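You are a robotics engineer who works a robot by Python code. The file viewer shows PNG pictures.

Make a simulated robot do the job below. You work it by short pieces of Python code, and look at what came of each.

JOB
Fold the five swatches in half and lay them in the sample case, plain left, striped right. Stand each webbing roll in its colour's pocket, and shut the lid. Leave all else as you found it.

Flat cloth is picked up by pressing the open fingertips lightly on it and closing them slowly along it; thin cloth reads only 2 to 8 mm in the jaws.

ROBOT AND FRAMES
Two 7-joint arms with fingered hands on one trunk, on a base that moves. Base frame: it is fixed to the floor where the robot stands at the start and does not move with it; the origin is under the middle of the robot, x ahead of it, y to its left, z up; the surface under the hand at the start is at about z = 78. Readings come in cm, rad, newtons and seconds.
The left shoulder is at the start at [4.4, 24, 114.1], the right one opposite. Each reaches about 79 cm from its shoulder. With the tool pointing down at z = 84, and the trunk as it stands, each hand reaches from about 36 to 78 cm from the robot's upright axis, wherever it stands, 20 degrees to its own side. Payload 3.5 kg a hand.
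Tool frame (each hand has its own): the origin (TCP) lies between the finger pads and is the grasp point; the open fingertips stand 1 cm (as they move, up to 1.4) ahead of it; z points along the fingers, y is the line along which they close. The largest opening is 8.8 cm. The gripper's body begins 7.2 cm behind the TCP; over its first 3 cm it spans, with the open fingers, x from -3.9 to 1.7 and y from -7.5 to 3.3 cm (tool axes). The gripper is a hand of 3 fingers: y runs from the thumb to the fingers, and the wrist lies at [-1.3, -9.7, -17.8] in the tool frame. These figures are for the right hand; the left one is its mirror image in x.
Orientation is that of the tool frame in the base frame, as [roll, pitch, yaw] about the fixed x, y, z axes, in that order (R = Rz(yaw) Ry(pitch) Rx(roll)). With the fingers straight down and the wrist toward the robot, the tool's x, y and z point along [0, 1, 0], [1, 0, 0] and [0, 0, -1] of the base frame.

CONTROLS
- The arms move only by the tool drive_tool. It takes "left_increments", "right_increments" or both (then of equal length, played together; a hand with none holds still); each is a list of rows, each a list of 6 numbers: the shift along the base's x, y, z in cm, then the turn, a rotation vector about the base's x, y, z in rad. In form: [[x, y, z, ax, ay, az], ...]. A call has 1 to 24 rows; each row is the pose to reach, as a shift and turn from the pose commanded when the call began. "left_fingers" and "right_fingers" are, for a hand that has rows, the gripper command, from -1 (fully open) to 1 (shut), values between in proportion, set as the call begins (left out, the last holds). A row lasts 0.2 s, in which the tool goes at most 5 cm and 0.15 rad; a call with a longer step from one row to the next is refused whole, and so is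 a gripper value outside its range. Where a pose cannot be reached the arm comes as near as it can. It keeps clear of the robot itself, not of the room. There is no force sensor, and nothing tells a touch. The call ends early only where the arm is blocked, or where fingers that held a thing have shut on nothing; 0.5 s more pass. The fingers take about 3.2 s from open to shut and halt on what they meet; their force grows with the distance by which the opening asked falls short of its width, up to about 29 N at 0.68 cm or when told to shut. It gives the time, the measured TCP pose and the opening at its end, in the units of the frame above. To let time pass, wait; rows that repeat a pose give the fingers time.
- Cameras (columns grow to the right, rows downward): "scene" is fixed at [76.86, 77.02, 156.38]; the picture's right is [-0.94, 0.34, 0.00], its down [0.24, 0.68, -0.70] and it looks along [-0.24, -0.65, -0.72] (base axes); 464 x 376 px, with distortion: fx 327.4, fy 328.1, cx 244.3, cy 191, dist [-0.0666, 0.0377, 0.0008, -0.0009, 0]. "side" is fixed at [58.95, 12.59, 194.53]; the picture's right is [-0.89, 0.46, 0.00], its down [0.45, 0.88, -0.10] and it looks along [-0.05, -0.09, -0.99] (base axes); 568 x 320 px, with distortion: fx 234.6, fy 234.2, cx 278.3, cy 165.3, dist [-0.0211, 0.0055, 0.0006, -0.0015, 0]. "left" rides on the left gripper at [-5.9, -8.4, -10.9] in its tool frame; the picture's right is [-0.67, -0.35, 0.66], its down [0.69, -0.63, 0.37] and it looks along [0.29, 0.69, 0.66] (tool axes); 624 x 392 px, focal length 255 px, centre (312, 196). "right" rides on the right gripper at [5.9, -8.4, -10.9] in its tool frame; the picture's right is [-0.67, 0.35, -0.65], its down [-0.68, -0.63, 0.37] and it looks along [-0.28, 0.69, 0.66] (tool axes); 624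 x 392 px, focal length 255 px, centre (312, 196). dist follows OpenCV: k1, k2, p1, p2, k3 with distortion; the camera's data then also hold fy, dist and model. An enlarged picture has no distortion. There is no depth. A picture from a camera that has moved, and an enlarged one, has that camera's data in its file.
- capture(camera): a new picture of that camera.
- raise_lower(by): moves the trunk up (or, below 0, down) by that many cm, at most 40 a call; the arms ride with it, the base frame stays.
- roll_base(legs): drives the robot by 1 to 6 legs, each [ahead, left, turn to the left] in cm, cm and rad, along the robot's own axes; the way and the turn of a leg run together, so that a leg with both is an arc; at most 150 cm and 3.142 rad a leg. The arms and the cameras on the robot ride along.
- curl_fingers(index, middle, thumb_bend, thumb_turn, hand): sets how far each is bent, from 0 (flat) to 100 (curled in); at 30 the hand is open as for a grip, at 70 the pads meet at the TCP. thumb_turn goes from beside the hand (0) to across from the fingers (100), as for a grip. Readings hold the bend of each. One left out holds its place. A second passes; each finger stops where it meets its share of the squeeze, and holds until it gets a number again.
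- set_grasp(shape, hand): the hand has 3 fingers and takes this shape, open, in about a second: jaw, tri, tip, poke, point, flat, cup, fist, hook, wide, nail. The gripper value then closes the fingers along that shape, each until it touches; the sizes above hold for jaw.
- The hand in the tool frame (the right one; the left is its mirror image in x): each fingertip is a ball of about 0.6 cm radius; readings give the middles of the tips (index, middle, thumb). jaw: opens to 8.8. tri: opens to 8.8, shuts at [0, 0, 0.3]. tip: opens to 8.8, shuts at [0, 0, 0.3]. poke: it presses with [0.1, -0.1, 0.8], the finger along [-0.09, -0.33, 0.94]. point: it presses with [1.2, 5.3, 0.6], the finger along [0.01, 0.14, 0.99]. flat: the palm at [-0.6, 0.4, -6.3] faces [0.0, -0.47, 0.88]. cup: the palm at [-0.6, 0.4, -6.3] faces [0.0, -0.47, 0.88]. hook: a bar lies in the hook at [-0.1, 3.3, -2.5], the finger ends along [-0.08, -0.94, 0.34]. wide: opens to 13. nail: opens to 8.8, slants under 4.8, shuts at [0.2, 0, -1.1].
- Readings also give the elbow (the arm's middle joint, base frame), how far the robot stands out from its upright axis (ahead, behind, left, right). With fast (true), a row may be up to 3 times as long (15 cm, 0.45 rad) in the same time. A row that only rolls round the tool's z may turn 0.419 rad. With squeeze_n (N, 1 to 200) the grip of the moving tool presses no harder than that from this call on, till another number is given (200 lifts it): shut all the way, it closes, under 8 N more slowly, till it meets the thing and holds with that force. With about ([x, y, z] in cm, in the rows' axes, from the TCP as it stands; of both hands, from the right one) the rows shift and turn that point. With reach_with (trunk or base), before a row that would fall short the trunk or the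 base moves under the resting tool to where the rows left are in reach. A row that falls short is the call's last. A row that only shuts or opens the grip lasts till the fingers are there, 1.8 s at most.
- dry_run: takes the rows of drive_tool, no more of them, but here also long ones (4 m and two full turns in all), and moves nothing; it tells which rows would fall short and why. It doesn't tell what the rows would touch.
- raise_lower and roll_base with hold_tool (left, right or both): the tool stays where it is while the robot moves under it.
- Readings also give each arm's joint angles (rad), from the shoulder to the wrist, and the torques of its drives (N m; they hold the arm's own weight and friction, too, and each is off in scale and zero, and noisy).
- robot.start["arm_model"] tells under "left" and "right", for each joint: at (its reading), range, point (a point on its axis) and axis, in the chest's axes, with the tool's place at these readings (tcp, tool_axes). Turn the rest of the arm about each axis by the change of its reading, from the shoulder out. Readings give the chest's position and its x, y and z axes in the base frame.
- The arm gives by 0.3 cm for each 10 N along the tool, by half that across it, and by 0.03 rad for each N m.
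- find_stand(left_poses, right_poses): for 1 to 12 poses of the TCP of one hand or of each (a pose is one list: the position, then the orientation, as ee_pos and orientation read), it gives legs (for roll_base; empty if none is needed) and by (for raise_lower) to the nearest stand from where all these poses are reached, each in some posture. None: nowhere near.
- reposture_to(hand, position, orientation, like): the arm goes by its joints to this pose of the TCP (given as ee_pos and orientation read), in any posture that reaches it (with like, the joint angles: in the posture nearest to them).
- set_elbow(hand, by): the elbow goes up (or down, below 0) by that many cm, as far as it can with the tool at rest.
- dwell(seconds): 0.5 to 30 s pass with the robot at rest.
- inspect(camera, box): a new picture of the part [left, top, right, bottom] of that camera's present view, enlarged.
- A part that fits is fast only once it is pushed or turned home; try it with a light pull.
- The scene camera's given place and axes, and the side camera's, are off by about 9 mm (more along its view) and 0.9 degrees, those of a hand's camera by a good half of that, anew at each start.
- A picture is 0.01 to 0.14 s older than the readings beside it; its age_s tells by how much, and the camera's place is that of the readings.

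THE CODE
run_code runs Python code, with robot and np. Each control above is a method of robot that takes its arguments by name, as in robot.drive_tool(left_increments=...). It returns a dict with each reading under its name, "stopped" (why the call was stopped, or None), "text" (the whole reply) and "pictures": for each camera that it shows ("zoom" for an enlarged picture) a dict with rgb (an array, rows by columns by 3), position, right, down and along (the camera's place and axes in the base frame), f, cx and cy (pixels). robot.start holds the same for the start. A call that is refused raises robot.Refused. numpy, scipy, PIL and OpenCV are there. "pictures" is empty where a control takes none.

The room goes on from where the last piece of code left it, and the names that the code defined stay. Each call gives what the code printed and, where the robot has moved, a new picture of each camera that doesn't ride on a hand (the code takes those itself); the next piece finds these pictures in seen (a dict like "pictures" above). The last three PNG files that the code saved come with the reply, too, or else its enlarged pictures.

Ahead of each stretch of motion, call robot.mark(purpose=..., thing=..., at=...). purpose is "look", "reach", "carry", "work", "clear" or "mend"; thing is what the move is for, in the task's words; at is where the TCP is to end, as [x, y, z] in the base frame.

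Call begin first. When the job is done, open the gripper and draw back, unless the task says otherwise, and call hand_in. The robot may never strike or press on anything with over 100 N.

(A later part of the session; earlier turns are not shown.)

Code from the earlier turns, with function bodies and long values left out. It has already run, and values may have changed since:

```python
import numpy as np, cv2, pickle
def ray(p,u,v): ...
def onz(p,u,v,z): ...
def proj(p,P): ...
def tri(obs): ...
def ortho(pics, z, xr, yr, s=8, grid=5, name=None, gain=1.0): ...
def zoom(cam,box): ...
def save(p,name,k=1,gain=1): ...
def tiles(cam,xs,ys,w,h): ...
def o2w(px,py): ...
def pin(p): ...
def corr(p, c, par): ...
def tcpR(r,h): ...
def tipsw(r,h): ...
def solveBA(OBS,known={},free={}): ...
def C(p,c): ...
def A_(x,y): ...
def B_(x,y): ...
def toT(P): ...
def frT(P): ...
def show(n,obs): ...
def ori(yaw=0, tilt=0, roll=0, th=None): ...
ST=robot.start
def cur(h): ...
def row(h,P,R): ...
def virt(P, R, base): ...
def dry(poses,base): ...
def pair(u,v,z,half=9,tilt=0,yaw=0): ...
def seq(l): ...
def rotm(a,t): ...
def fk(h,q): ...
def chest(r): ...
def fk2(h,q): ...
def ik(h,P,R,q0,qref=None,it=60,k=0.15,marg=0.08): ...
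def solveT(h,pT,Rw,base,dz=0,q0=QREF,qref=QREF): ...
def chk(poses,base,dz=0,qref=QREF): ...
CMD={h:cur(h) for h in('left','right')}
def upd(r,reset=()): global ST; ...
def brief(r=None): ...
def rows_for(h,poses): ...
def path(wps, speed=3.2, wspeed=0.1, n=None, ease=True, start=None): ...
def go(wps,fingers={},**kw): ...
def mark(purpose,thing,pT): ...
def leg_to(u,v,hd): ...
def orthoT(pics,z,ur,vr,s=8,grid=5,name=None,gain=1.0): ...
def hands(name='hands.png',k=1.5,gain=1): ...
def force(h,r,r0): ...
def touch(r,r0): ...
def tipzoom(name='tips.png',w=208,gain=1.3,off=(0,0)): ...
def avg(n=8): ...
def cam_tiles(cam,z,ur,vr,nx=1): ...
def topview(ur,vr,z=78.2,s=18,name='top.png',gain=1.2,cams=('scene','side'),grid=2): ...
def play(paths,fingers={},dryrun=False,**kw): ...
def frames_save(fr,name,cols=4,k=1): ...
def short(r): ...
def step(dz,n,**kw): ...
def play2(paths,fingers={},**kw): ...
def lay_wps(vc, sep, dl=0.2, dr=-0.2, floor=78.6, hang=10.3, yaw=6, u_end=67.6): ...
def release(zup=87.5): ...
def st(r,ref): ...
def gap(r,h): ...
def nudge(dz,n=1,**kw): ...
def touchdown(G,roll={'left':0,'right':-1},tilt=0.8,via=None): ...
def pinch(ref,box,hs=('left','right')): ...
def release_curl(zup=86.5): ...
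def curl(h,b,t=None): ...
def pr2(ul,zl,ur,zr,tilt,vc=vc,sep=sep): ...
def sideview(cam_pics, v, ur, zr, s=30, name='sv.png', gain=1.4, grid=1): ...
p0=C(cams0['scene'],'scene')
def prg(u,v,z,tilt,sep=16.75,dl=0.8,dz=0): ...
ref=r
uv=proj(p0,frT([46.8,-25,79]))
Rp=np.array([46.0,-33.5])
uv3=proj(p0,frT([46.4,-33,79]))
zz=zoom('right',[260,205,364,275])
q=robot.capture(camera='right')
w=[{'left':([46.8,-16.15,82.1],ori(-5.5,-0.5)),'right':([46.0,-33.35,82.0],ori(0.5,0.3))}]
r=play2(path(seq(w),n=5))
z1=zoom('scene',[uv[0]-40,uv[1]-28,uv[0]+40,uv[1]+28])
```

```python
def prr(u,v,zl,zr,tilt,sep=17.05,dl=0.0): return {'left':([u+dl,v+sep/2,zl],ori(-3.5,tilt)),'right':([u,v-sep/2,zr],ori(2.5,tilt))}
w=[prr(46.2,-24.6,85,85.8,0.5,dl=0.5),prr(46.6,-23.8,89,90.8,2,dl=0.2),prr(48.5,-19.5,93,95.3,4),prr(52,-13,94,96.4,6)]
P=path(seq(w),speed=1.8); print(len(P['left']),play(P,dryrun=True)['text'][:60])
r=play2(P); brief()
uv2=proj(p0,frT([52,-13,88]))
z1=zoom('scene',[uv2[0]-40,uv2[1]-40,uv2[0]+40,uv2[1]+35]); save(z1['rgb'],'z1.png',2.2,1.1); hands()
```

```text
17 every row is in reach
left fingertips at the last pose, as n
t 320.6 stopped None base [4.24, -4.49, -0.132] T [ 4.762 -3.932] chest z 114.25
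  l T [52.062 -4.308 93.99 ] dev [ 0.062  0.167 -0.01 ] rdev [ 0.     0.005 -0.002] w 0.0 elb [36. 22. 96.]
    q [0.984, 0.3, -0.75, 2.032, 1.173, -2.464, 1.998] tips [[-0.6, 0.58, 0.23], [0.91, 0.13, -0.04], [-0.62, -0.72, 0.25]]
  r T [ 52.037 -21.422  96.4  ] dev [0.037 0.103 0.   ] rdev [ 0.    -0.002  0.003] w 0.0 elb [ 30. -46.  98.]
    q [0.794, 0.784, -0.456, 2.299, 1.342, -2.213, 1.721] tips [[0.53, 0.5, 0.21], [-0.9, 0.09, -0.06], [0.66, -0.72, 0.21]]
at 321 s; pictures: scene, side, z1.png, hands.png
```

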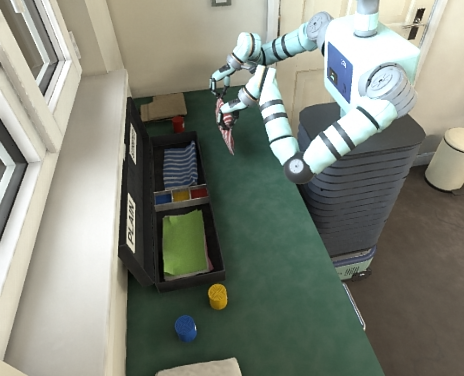

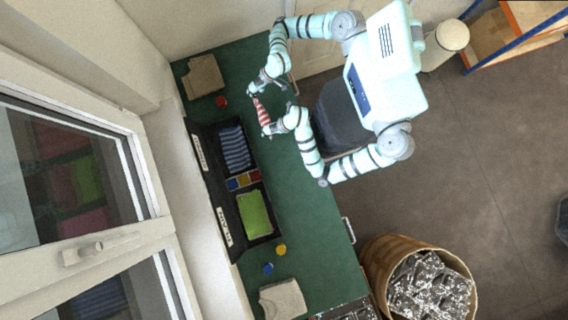

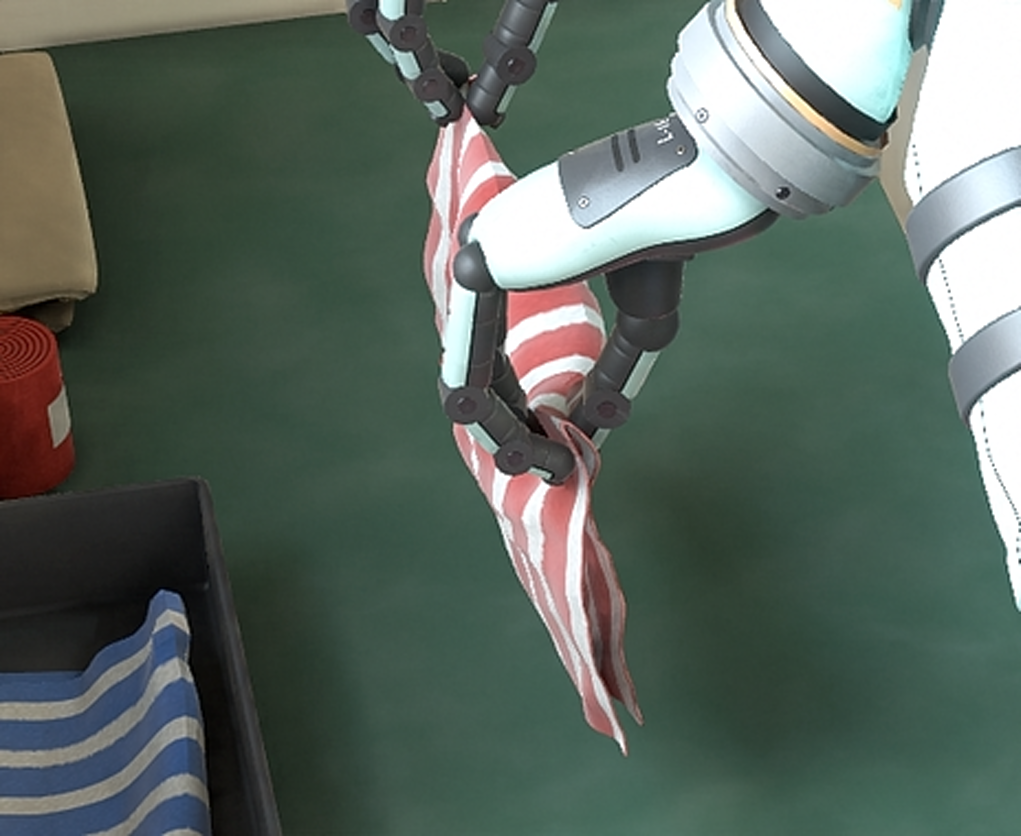

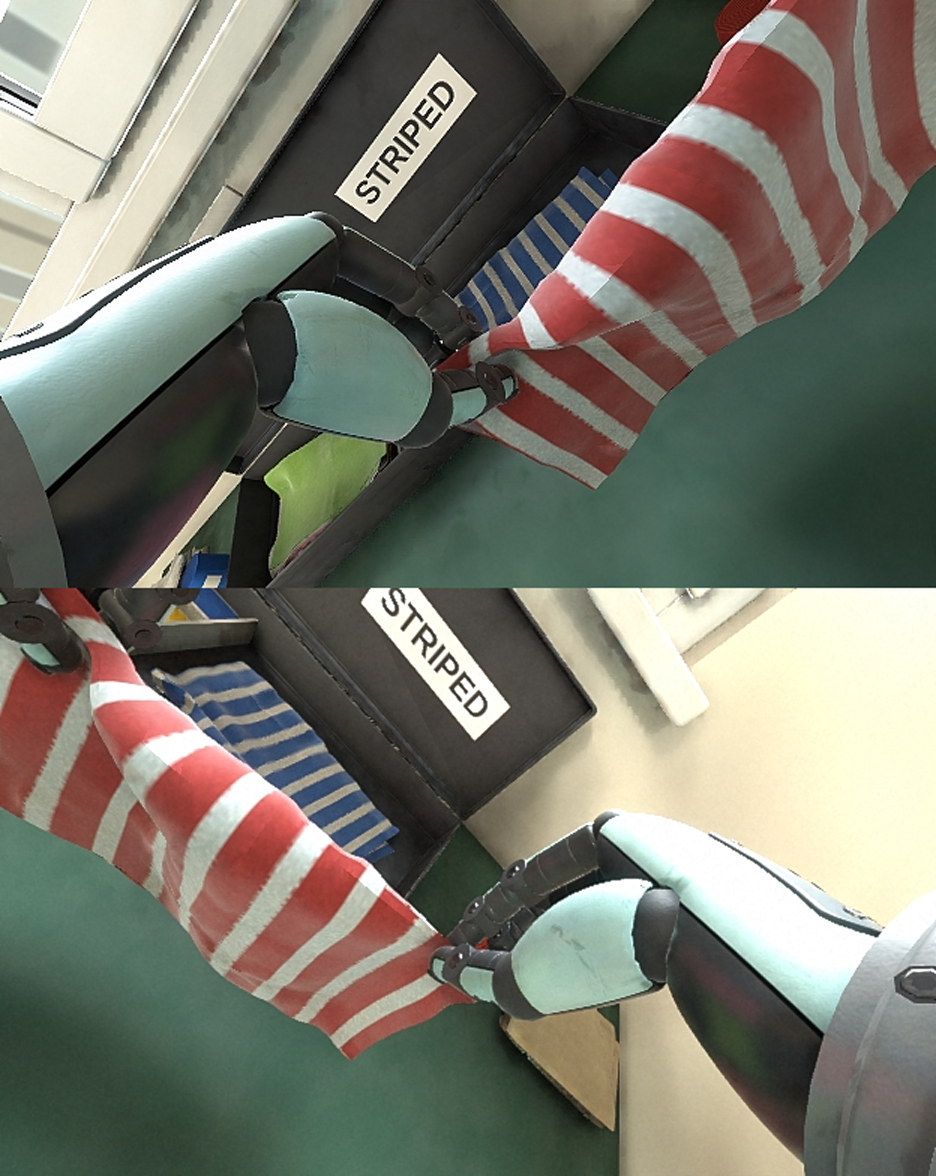

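```python
def pq(ul,zl,ur,zr,tilt,v=-7.0,sep=17.0): return {'left':([ul,v+sep/2,zl],ori(-3.5,tilt)),'right':([ur,v-sep/2,zr],ori(2.5,tilt))}
w1=[pq(57.5,92.9,57.5,95.0,5,v=-8.2),pq(62.3,91.9,62.5,93.8,3),pq(66.5,90.5,67.4,92.2,2),pq(69.2,88.0,70.7,89.1,3)]
w2=[pq(70.8,85.4,72.7,85.9,6),pq(72.5,83.3,74.6,83.3,9),pq(74.1,81.3,76.1,81.0,11)]
P=path(seq(w1),speed=1.9); print(len(P['left']),play(P,dryrun=True)['text'][:60])
chk(seq(w2[-1:]),(4.76,-3.93,-0.46))
mark('carry','red striped swatch',[74.1,1.5,81.3])
r=play2(P); brief()
uv2=proj(p0,frT([68,-7,83]))
z1=zoom('scene',[uv2[0]-45,uv2[1]-48,uv2[0]+45,uv2[1]+35]); save(z1['rgb'],'z1.png',2.2,1.2); hands()
```

```text
16 every row is in reach
left fingertips at the last pose, as n
base (4.76, -3.93, -0.46) 0
  l [74.1  1.5 81.3] err 0.0 0.00 q [ 1.1   0.26 -0.7   0.96  0.52 -1.1   1.1 ] elbow [38. 20. 99.]
  r [ 76.1 -15.5  81. ] err 0.0 0.00 q [ 1.11  0.31 -0.66  0.87  0.57 -0.98  0.93] elbow [ 37. -30.  99.]
t 325.0 stopped None base [4.24, -4.49, -0.132] T [ 4.762 -3.932] chest z 114.22
  l T [69.194  1.675 87.97 ] dev [-0.006  0.175 -0.03 ] rdev [0.002 0.002 0.003] w 0.0 elb [ 39.  24. 100.]
    q [1.121, 0.408, -0.714, 1.346, 0.895, -1.588, 1.293] tips [[-0.6, 0.58, 0.23], [0.91, 0.13, -0.04], [-0.62, -0.72, 0.25]]
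  r T [ 70.732 -15.365  89.13 ] dev [0.032 0.135 0.03 ] rdev [-0.004 -0.002 -0.001] w 0.0 elb [ 38. -34. 101.]
    q [1.105, 0.457, -0.63, 1.328, 0.916, -1.559, 1.166] tips [[0.53, 0.5, 0.21], [-0.9, 0.09, -0.06], [0.66, -0.72, 0.21]]
at 325 s; pictures: scene, side, z1.png, hands.png
```

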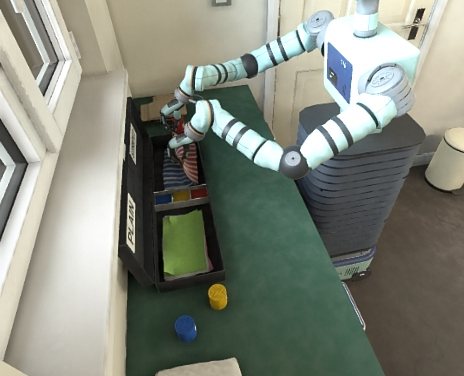

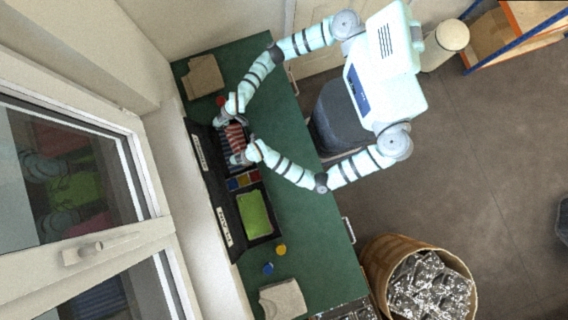

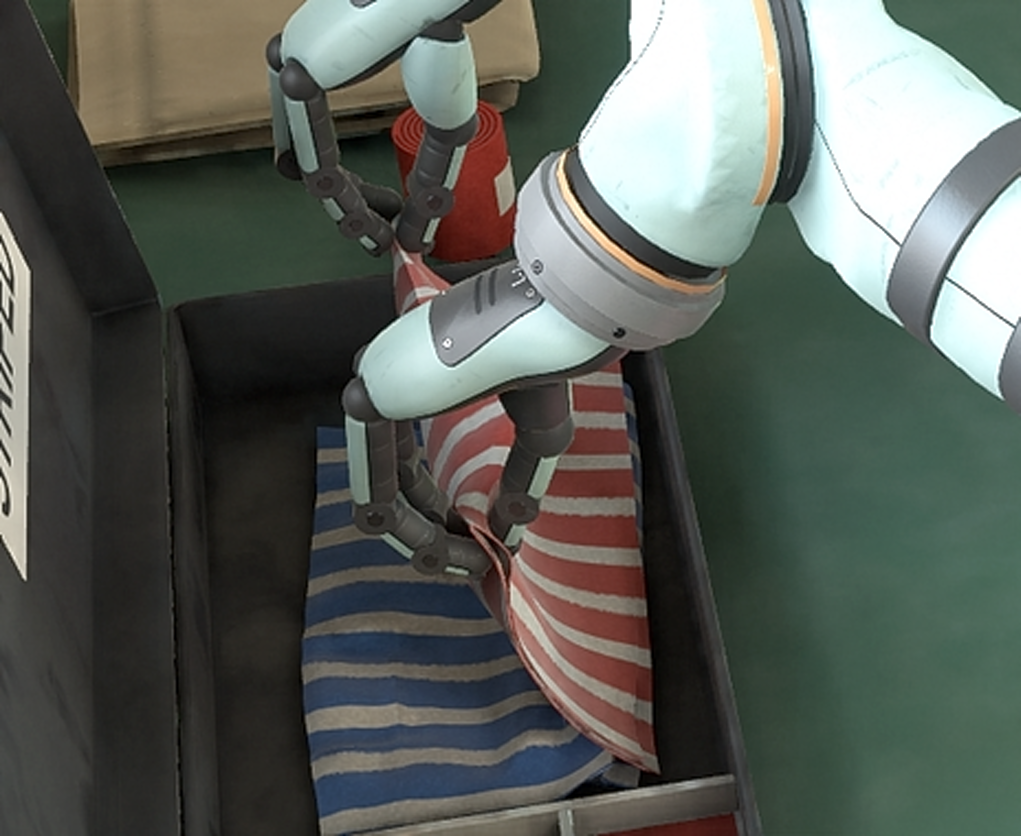

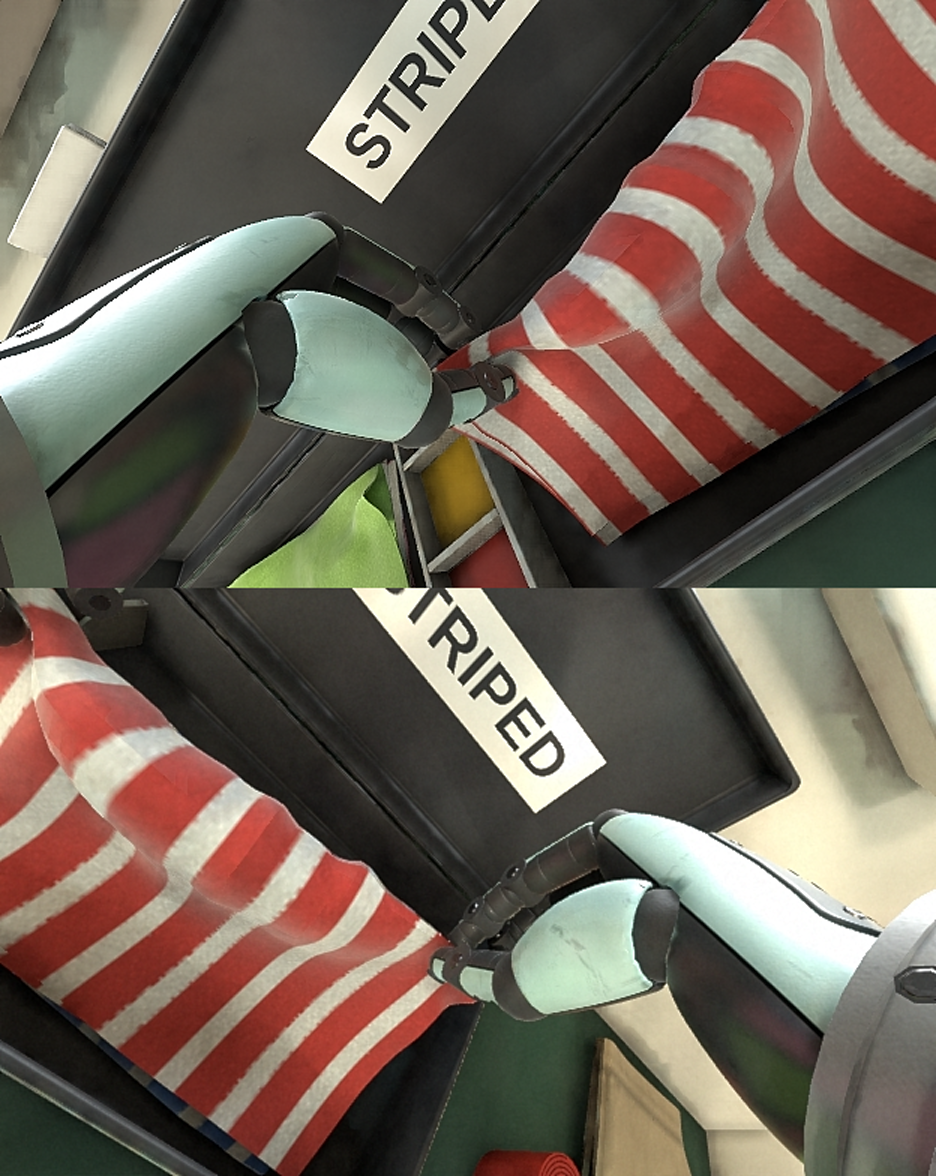

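```python
w2=[pq(71.0,85.5,72.9,86.0,6),pq(72.8,83.3,74.8,83.3,9),pq(74.3,81.2,76.1,80.8,11)]
r=play2(path(seq(w2),speed=1.4)); brief()
z1=zoom('scene',[uv2[0]-45,uv2[1]-48,uv2[0]+45,uv2[1]+35]); save(z1['rgb'],'z1.png',2.2,1.2); hands(); topview((60,82),(-23,10),z=79.5,s=22,gain=1.4)
```

```text
t 327.3 stopped None base [4.24, -4.49, -0.132] T [ 4.762 -3.932] chest z 114.22
  l T [74.371  1.695 81.16 ] dev [ 0.071  0.195 -0.04 ] rdev [-0.003  0.006  0.004] w 0.0 elb [ 38.  21. 100.]
    q [1.127, 0.321, -0.817, 1.002, 0.588, -1.094, 1.18] tips [[-0.6, 0.58, 0.23], [0.91, 0.13, -0.04], [-0.62, -0.72, 0.25]]
  r T [ 76.1   -15.422  80.84 ] dev [-0.     0.078  0.04 ] rdev [0.002 0.    0.002] w 0.0 elb [ 38. -31. 100.]
    q [1.112, 0.347, -0.735, 0.925, 0.597, -0.993, 1.016] tips [[0.53, 0.5, 0.21], [-0.9, 0.09, -0.06], [0.66, -0.72, 0.21]]
at 327 s; pictures: scene, side, z1.png, hands.png, top.png
```

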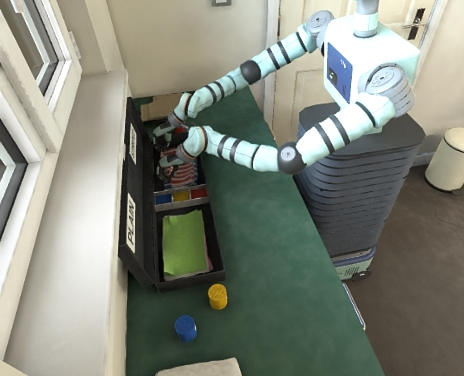

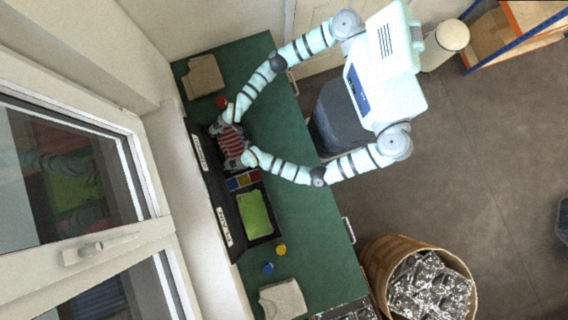

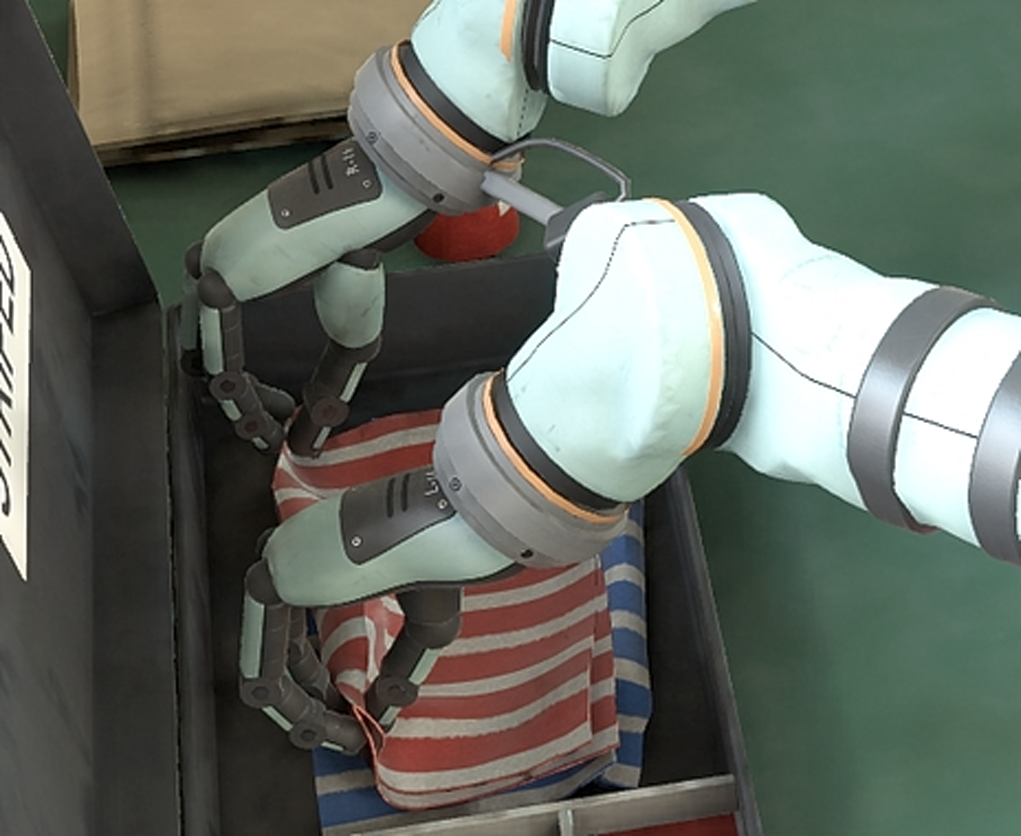

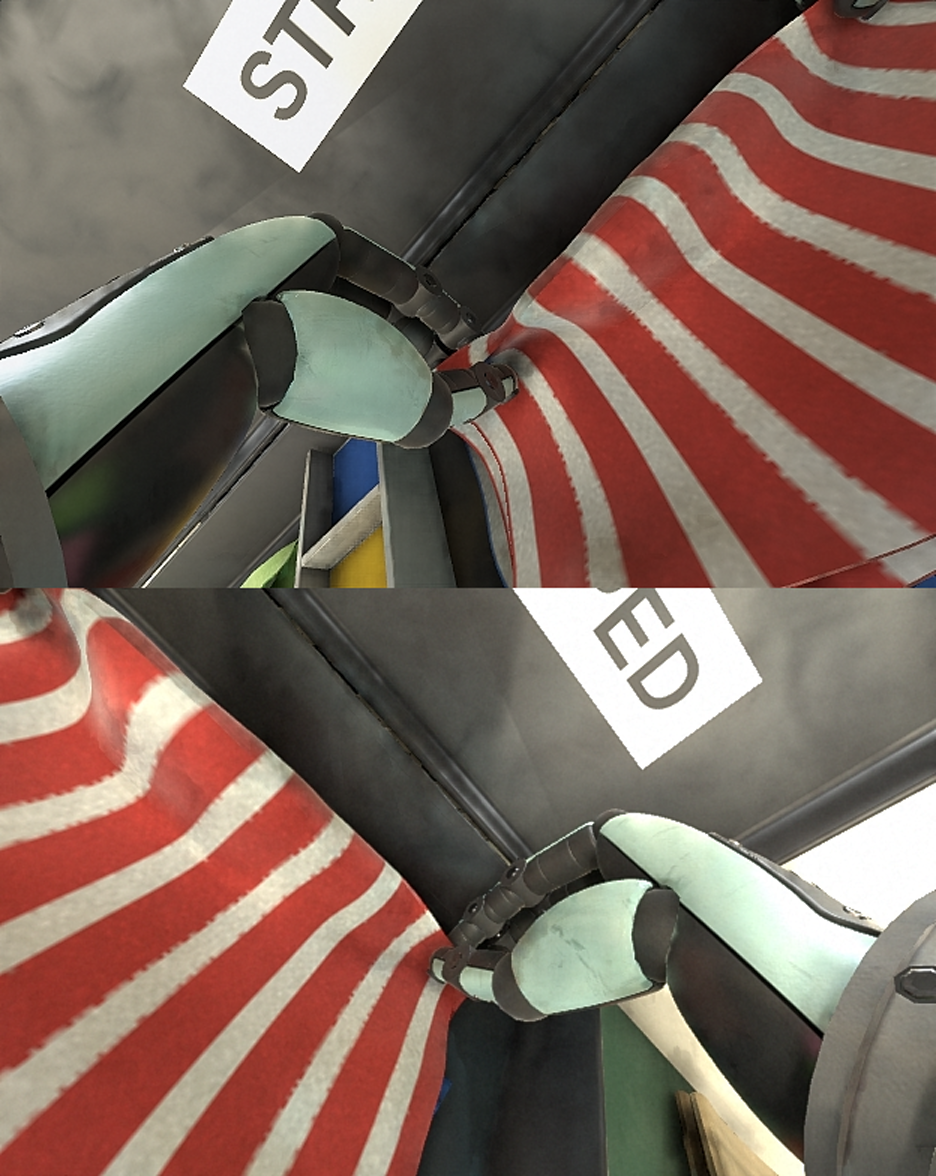

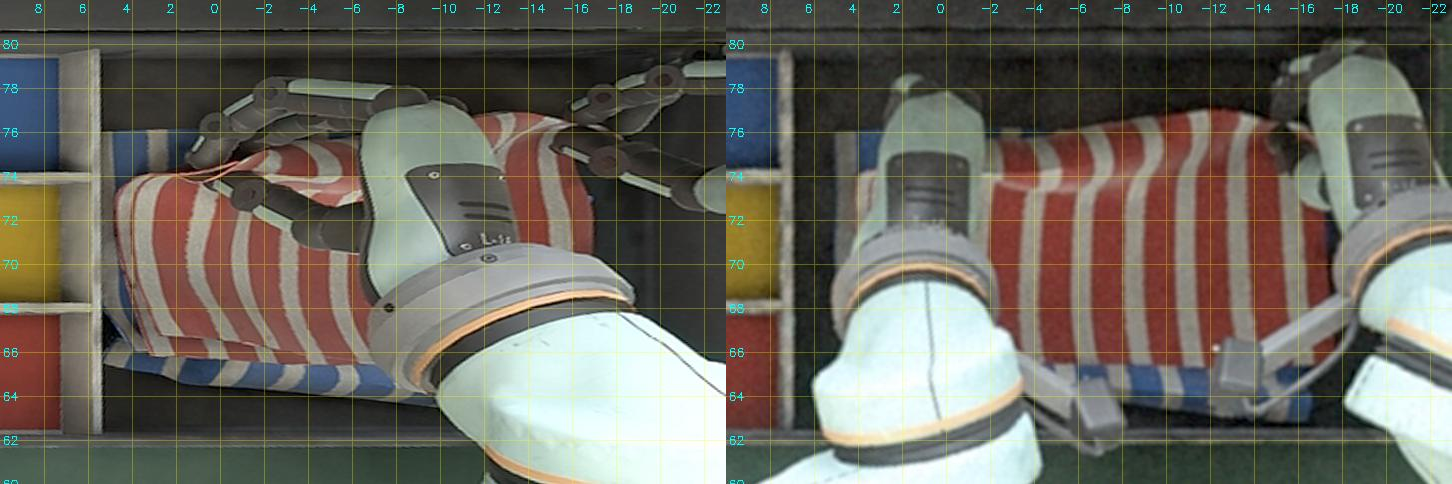

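```python
mark('clear','red striped swatch',[73,-17,88])
upd(robot.curl_fingers(index=66,middle=66,thumb_bend=60,hand='right'))
upd(robot.curl_fingers(index=57,middle=57,thumb_bend=66,hand='left'))
rows={}
for h,ds in(('left',([0.1,0,0.5],[0.6,0,1.5],[1.1,0,2.8],[1.0,0,4.4],[-0.2,0.3,6.2],[-2.2,0.8,7.5])),('right',([0,0,0.5],[0,0,1.5],[0,0,2.9],[-0.3,-0.2,4.6],[-1.2,-0.8,6.4],[-2.6,-2,7.8]))):
    p=toT(CMD[h][0]); R=CMD[h][1]
    rows[h]=[(p+d,R) for d in ds]
r=play2(rows); brief()
z1=zoom('scene',[uv2[0]-45,uv2[1]-48,uv2[0]+45,uv2[1]+35]); save(z1['rgb'],'z1.png',2.2,1.2); hands(); topview((60,82),(-23,10),z=79.5,s=22,gain=1.4)
```

```text
t 331.3 stopped None base [4.24, -4.49, -0.132] T [ 4.762 -3.932] chest z 114.19
  l T [72.158  2.468 88.59 ] dev [ 0.058  0.168 -0.11 ] rdev [0.005 0.    0.004] w 1.85 elb [ 39.  24. 101.]
    q [1.126, 0.433, -0.747, 1.316, 0.738, -1.407, 1.265] tips [[-0.47, 2.13, 0.31], [0.94, 2.11, 0.35], [-0.54, -1.19, 0.3]]
  r T [ 73.529 -17.435  88.56 ] dev [ 0.029  0.065 -0.04 ] rdev [0.002 0.    0.   ] w 1.3 elb [ 37. -36. 100.]
    q [1.075, 0.499, -0.651, 1.299, 0.763, -1.323, 1.101] tips [[0.47, 1.02, 0.34], [-0.82, 0.99, 0.32], [0.55, -1.8, 0.23]]
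at 331 s; pictures: scene, side, z1.png, hands.png, top.png
```

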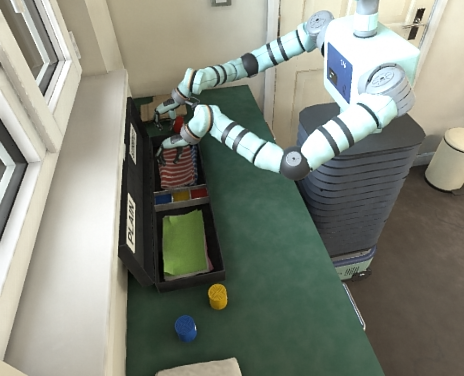

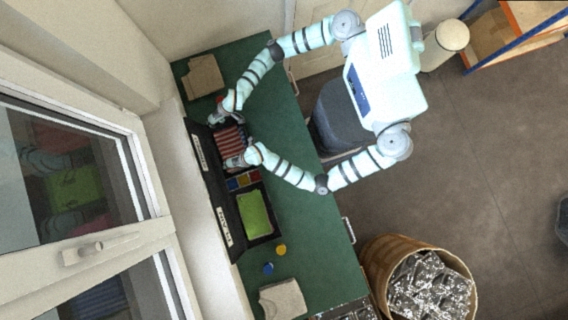

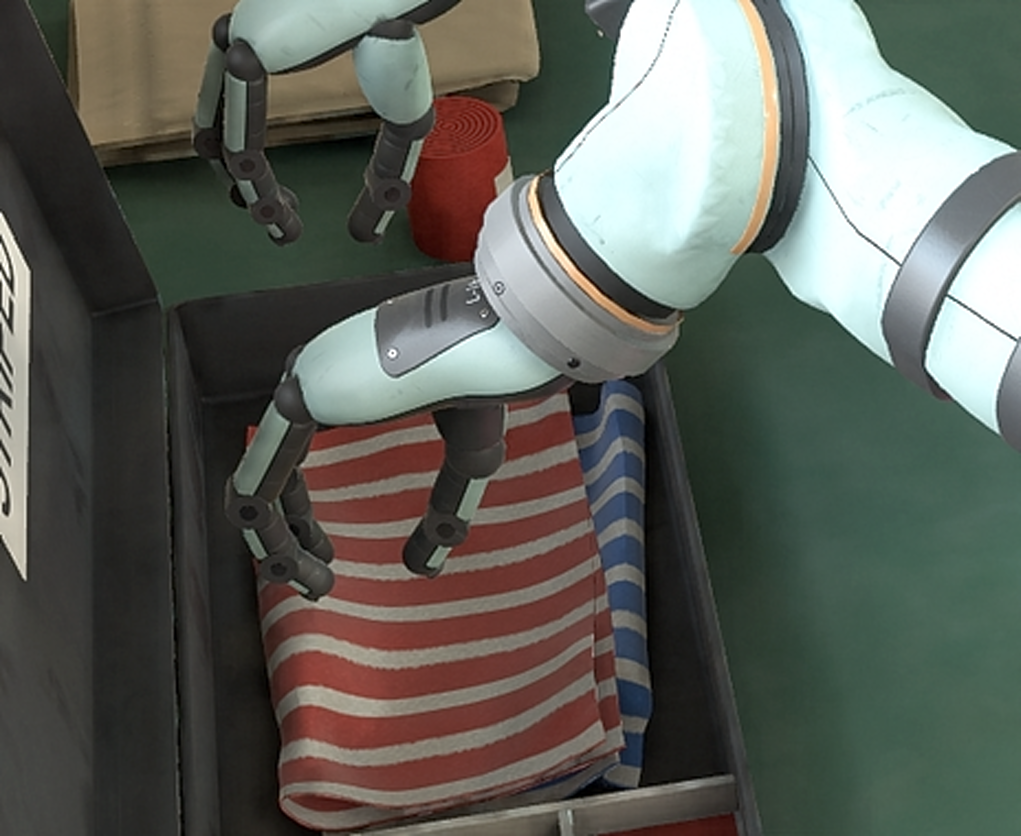

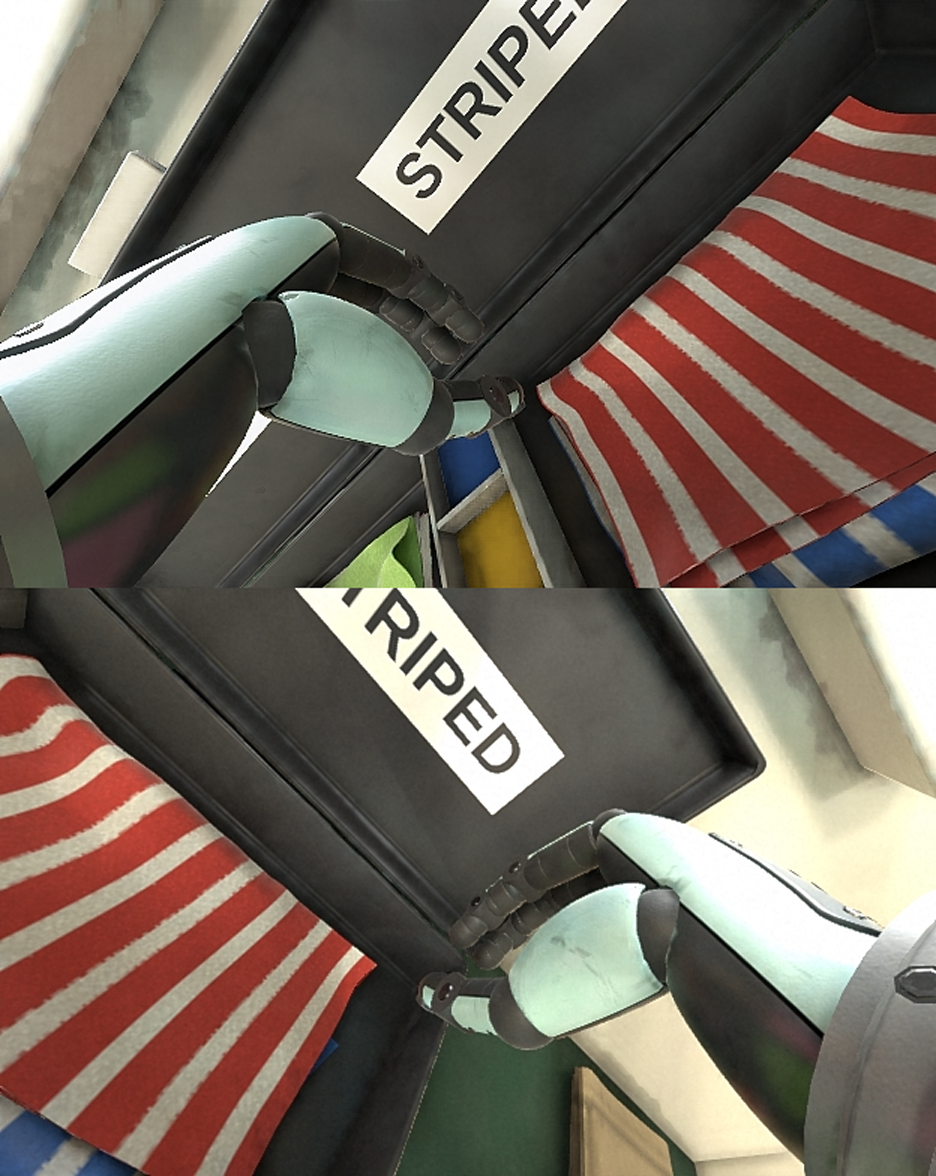

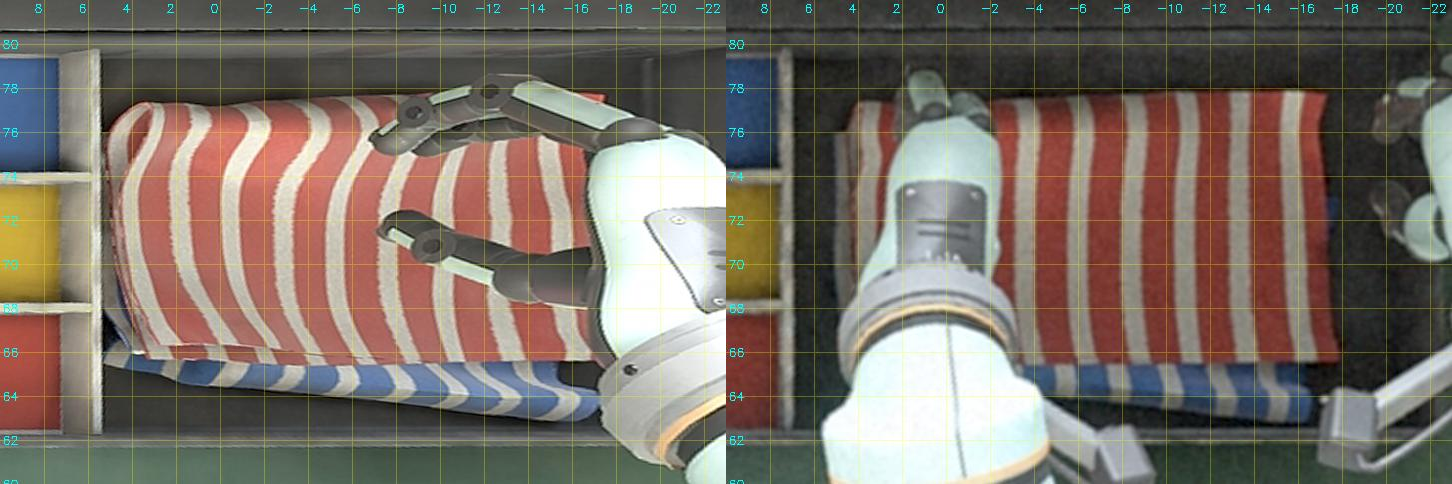

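```python
topview((60,82),(4,17),z=81.3,s=36,gain=1.3,cams=('scene','side','left'),grid=1,name='pk.png')
topview((60,79),(41,59),z=83.2,s=36,gain=1.1,grid=1,name='rl.png')
topview((63,74),(-36,-25),z=83.2,s=40,gain=1.2,grid=1,name='rr.png')
```

```text
at 331 s; pictures: pk.png, rl.png, rr.png
```

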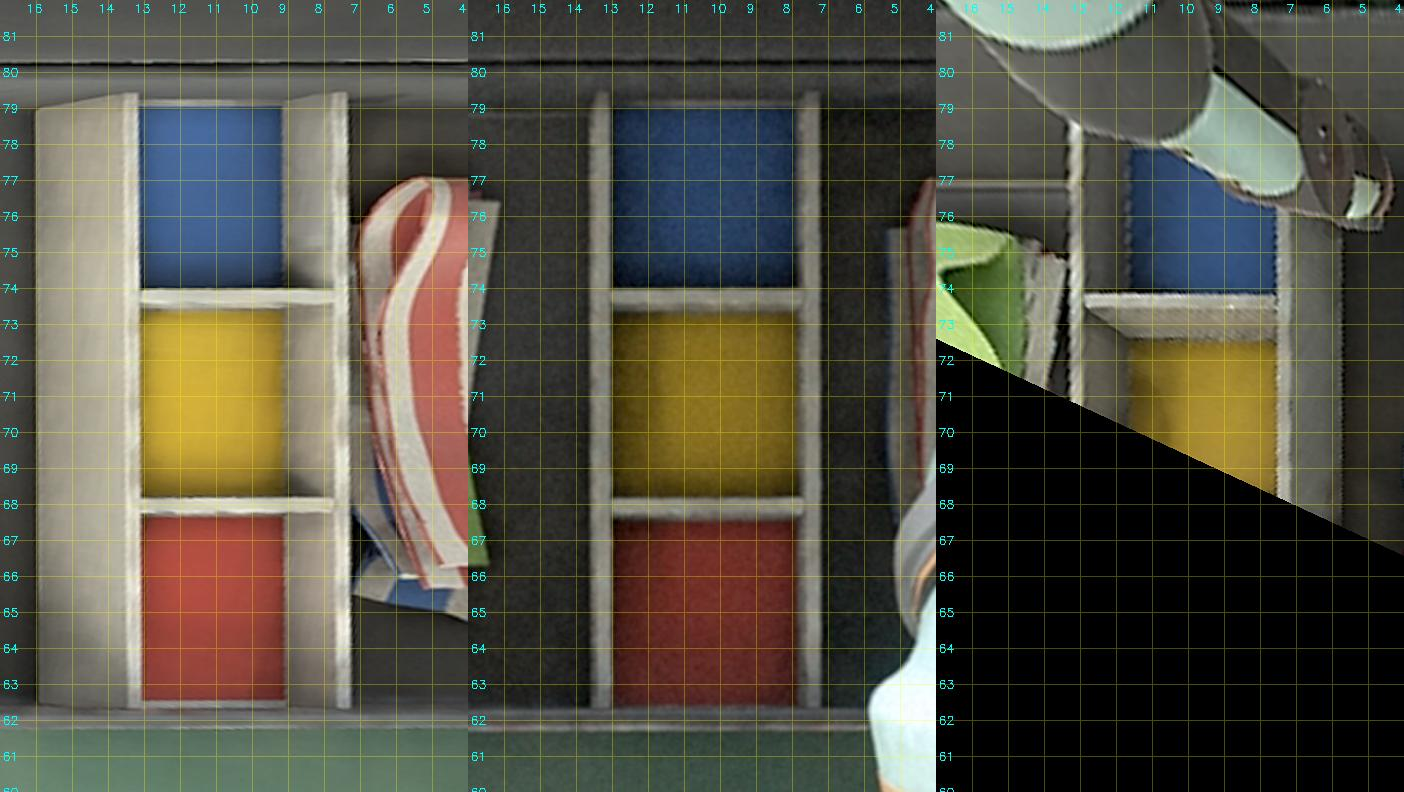

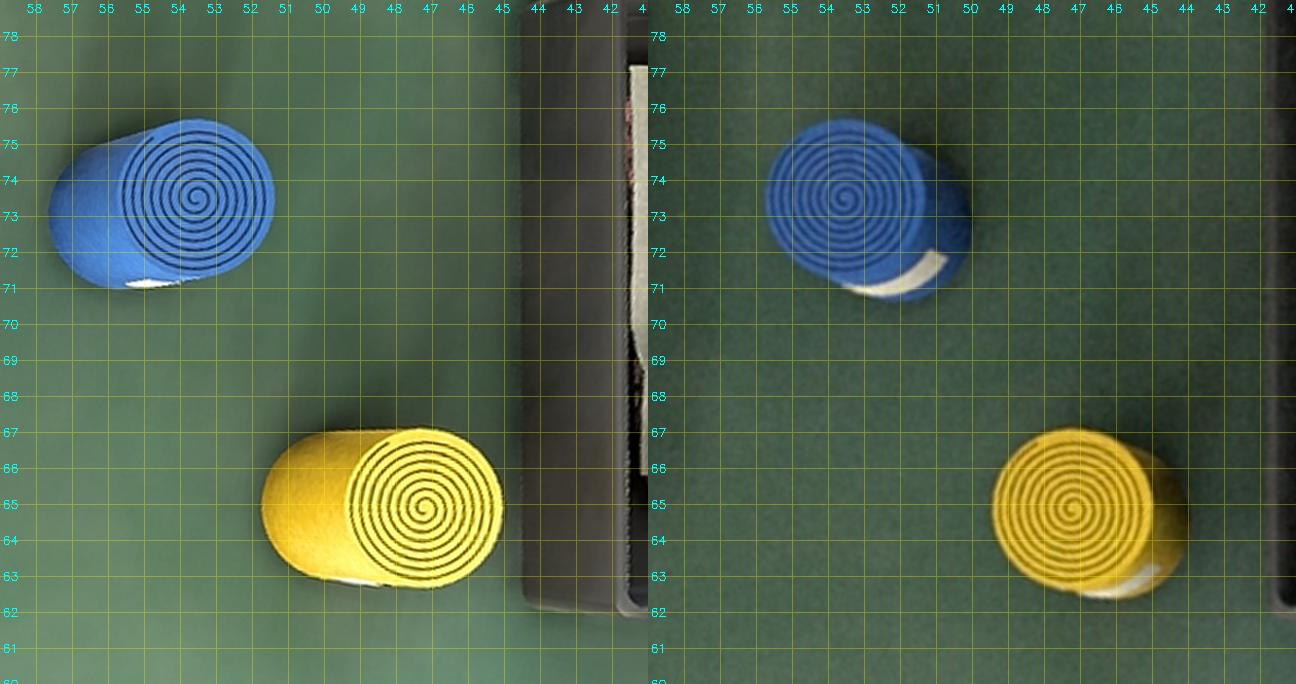

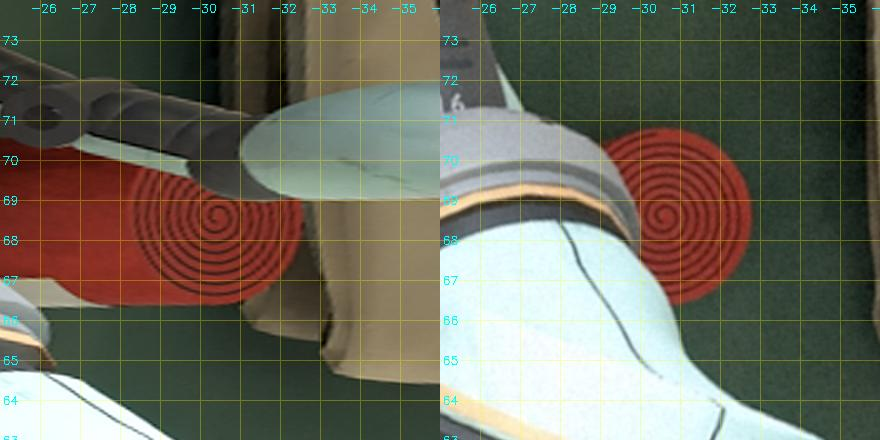

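```python
PK={'red':np.array([65.05,10.33]),'yellow':np.array([70.85,10.33]),'blue':np.array([76.62,10.33])}
RO={'red':np.array([68.58,-30.5]),'yellow':np.array([64.88,47.2]),'blue':np.array([73.48,53.52])}
for lam,t in((28,5),(35,8)):
  for bv in(3,7,11):
    chk({'left':[([*RO['blue'],82.2],ori(-15,t,lam)),([*RO['yellow'],82.2],ori(-25,t,lam)),([*PK['blue'],84],ori(-55,t,lam)),([*PK['yellow'],84],ori(-55,t,lam))],'right':[([*PK['red'],84],ori(55,t,-lam)),([*PK['red'],84],ori(55,t,-15))]},(4.7,bv,0))
```

```text
base (4.7, 3, 0) 0
  l [73.48 53.52 82.2 ] err 0.0 0.00 q [ 0.92  0.82 -0.41  0.75  1.01 -0.75 -0.3 ] elbow [ 33.  44. 102.]
  l [64.88 47.2  82.2 ] err 0.0 0.00 q [ 0.52  0.96 -0.3   1.45  0.96 -0.93 -0.04] elbow [23. 50. 98.]
  l [76.62 10.33 84.  ] err 0.0 0.00 q [ 1.17  0.31 -0.63  0.85  0.98 -0.87 -0.37] elbow [ 39.  28. 101.]
  l [70.85 10.33 84.  ] err 0.0 0.00 q [ 1.    0.43 -0.68  1.27  0.88 -1.04 -0.07] elbow [36. 33. 98.]
  r [65.05 10.33 84.  ] err 0.0 0.00 q [ 1.12  0.19 -0.89  1.25  0.67 -1.16  0.34] elbow [ 37. -19.  98.]
  r [65.05 10.33 84.  ] err 0.0 0.00 q [ 1.11  0.16 -0.73  1.17  0.9  -1.17  0.19] elbow [ 37. -18.  98.]
base (4.7, 7, 0) 0
  l [73.48 53.52 82.2 ] err 0.0 0.00 q [ 0.89  0.82 -0.47  0.91  0.89 -0.82 -0.06] elbow [ 32.  48. 101.]
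  l [64.88 47.2  82.2 ] err 0.0 0.00 q [ 0.55  0.94 -0.37  1.54  0.87 -0.99  0.13] elbow [24. 53. 98.]
  l [76.62 10.33 84.  ] err 0.0 0.00 q [ 1.23  0.23 -0.67  0.74  0.93 -0.82 -0.33] elbow [ 39.  29. 102.]
  l [70.85 10.33 84.  ] err 0.0 0.00 q [ 1.06  0.36 -0.73  1.21  0.83 -1.03  0.  ] elbow [37. 34. 98.]
  r [65.05 10.33 84.  ] err 0.0 0.00 q [ 1.05  0.29 -0.85  1.37  0.71 -1.18  0.3 ] elbow [ 36. -18.  97.]
  r [65.05 10.33 84.  ] err 0.0 0.00 q [ 1.04  0.24 -0.68  1.28  0.94 -1.21  0.15] elbow [ 36. -17.  97.]
base (4.7, 11, 0) 0
  l [73.48 53.52 82.2 ] err 0.0 0.00 q [ 0.88  0.8  -0.51  1.02  0.81 -0.89  0.13] elbow [ 32.  52. 100.]
  l [64.88 47.2  82.2 ] err 0.0 0.00 q [ 0.58  0.91 -0.43  1.6   0.8  -1.06  0.27] elbow [25. 56. 97.]
  l [76.62 10.33 84.  ] err 0.0 0.00 q [ 1.32  0.12 -0.71  0.57  0.91 -0.76 -0.32] elbow [ 39.  29. 104.]
  l [70.85 10.33 84.  ] err 0.0 0.00 q [ 1.12  0.28 -0.78  1.12  0.78 -1.01  0.06] elbow [38. 35. 99.]
  r [65.05 10.33 84.  ] err 0.0 0.00 q [ 0.99  0.38 -0.8   1.46  0.75 -1.18  0.24] elbow [ 35. -17.  96.]
  r [65.05 10.33 84.  ] err 0.0 0.00 q [ 0.98  0.32 -0.63  1.36  0.99 -1.24  0.1 ] elbow [ 35. -16.  96.]
base (4.7, 3, 0) 0
  l [73.48 53.52 82.2 ] err 0.0 0.00 q [ 0.87  0.88 -0.54  0.87  0.83 -0.63 -0.13] elbow [ 31.  46. 101.]
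  l [64.88 47.2  82.2 ] err 0.0 0.00 q [ 0.5   1.03 -0.42  1.51  0.75 -0.78  0.09] elbow [22. 51. 99.]
  l [76.62 10.33 84.  ] err 0.0 0.00 q [ 1.13  0.37 -0.75  0.96  0.85 -0.74 -0.29] elbow [ 38.  30. 100.]
  l [70.85 10.33 84.  ] err 0.0 0.00 q [ 0.98  0.49 -0.77  1.35  0.72 -0.91 -0.01] elbow [35. 35. 97.]
  r [65.05 10.33 84.  ] err 0.0 0.00 q [ 1.11  0.22 -0.98  1.31  0.52 -1.1   0.41] elbow [ 37. -20.  98.]
  r [65.05 10.33 84.  ] err 0.0 0.00 q [ 1.08  0.18 -0.73  1.2   0.88 -1.11  0.17] elbow [ 36. -19.  97.]
base (4.7, 7, 0) 0
  l [73.48 53.52 82.2 ] err 0.0 0.00 q [ 0.86  0.86 -0.57  1.    0.7  -0.72  0.09] elbow [ 31.  49. 101.]
  l [64.88 47.2  82.2 ] err 0.0 0.00 q [ 0.53  0.99 -0.46  1.59  0.66 -0.88  0.24] elbow [23. 54. 99.]
  l [76.62 10.33 84.  ] err 0.0 0.00 q [ 1.19  0.29 -0.8   0.87  0.79 -0.72 -0.21] elbow [ 39.  31. 101.]
  l [70.85 10.33 84.  ] err 0.0 0.00 q [ 1.04  0.41 -0.83  1.28  0.67 -0.92  0.07] elbow [36. 36. 98.]
  r [65.05 10.33 84.  ] err 0.0 0.00 q [ 1.05  0.32 -0.94  1.43  0.55 -1.11  0.36] elbow [ 36. -19.  97.]
  r [65.05 10.33 84.  ] err 0.0 0.00 q [ 1.01  0.26 -0.68  1.31  0.93 -1.14  0.12] elbow [ 35. -18.  96.]
base (4.7, 11, 0) 0
  l [73.48 53.52 82.2 ] err 0.0 0.00 q [ 0.85  0.83 -0.6   1.1   0.62 -0.82  0.25] elbow [ 31.  53. 100.]
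  l [64.88 47.2  82.2 ] err 0.0 0.00 q [ 0.57  0.95 -0.52  1.65  0.6  -0.98  0.36] elbow [24. 57. 98.]
  l [76.62 10.33 84.  ] err 0.0 0.00 q [ 1.26  0.19 -0.84  0.73  0.75 -0.68 -0.17] elbow [ 39.  31. 102.]
  l [70.85 10.33 84.  ] err 0.0 0.00 q [ 1.11  0.32 -0.88  1.19  0.62 -0.92  0.14] elbow [37. 37. 99.]
  r [65.05 10.33 84.  ] err 0.0 0.00 q [ 0.98  0.42 -0.89  1.52  0.58 -1.1   0.29] elbow [ 35. -19.  96.]
  r [65.05 10.33 84.  ] err 0.0 0.00 q [ 0.95  0.34 -0.62  1.39  0.98 -1.17  0.06] elbow [ 34. -17.  95.]
at 331 s; pictures: none, as the robot has not moved
```

```python
G={'right':np.array([-0.15,0,0.3]),'left':np.array([0.15,0,0.3])}
def tcp_for(h,g,R): return np.array(g)-toT(R@G[h])
Rr=ori(20,2,-15); Lb=ori(-15,3,30)
gp=tcp_for('right',[*RO['red'],81.9],Rr); print(gp)
wp=[{'left':([70.5,11,90],ori(-6,9,8)),'right':([71.5,-23.5,88.8],ori(9,8,-5))},
    {'left':([69,28,91],ori(-12,5,22)),'right':([*(gp[:2]+[0.3,0.8]),87.6],ori(18,3,-13))},
    {'left':([68.5,37,91],Lb),'right':([*gp[:2],85.3],Rr)}]
P=path(seq(wp),speed=3.2); print(len(P['left']),play(P,dryrun=True)['text'][:60])
mark('reach','red webbing roll',gp)
r=play2(P,{'left':-0.65,'right':-0.1},squeeze_n=200); brief()
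for h in CMD: print(h,ST[h+'_bend'],ST[h+'_shape'],np.round([toT(p) for p in tipsw(ST,h)],2).tolist())
topview((62,76),(-37,-24),z=83.2,s=36,gain=1.2,grid=1,name='rr.png',cams=('scene','side','right')); hands()
```

```text
[ 68.494 -30.295  82.151]
15 every row is in reach
left fingertips at the last pose, as n
t 335.4 stopped None base [4.24, -4.49, -0.132] T [ 4.762 -3.932] chest z 114.16
  l T [68.485 37.14  90.96 ] dev [-0.015  0.14  -0.04 ] rdev [-0.001 -0.002  0.002] w 7.34 elb [ 29.  43. 106.]
    q [0.88, 1.141, -0.665, 1.529, 0.99, -1.197, 0.529] tips [[-0.5, 4.13, 0.26], [0.85, 4.17, 0.35], [0.03, -4.22, 0.35]]
  r T [ 68.442 -30.152  85.36 ] dev [-0.052  0.143  0.06 ] rdev [0.    0.005 0.002] w 7.1 elb [ 33. -45. 101.]
    q [0.916, 0.806, -0.653, 1.48, 1.014, -1.29, 0.611] tips [[0.59, 4.12, 0.39], [-0.93, 4.09, 0.38], [0.04, -4.21, 0.14]]
left [37.0, 37.0, 37.0, 98.0] jaw [[72.38, 35.68, 90.68], [72.73, 36.84, 91.28], [64.51, 38.52, 90.47]]
right [38.0, 38.0, 38.0, 98.0] wide [[72.14, -28.26, 84.95], [72.62, -29.64, 85.35], [64.51, -31.63, 85.09]]
at 335 s; pictures: scene, side, rr.png, hands.png
```

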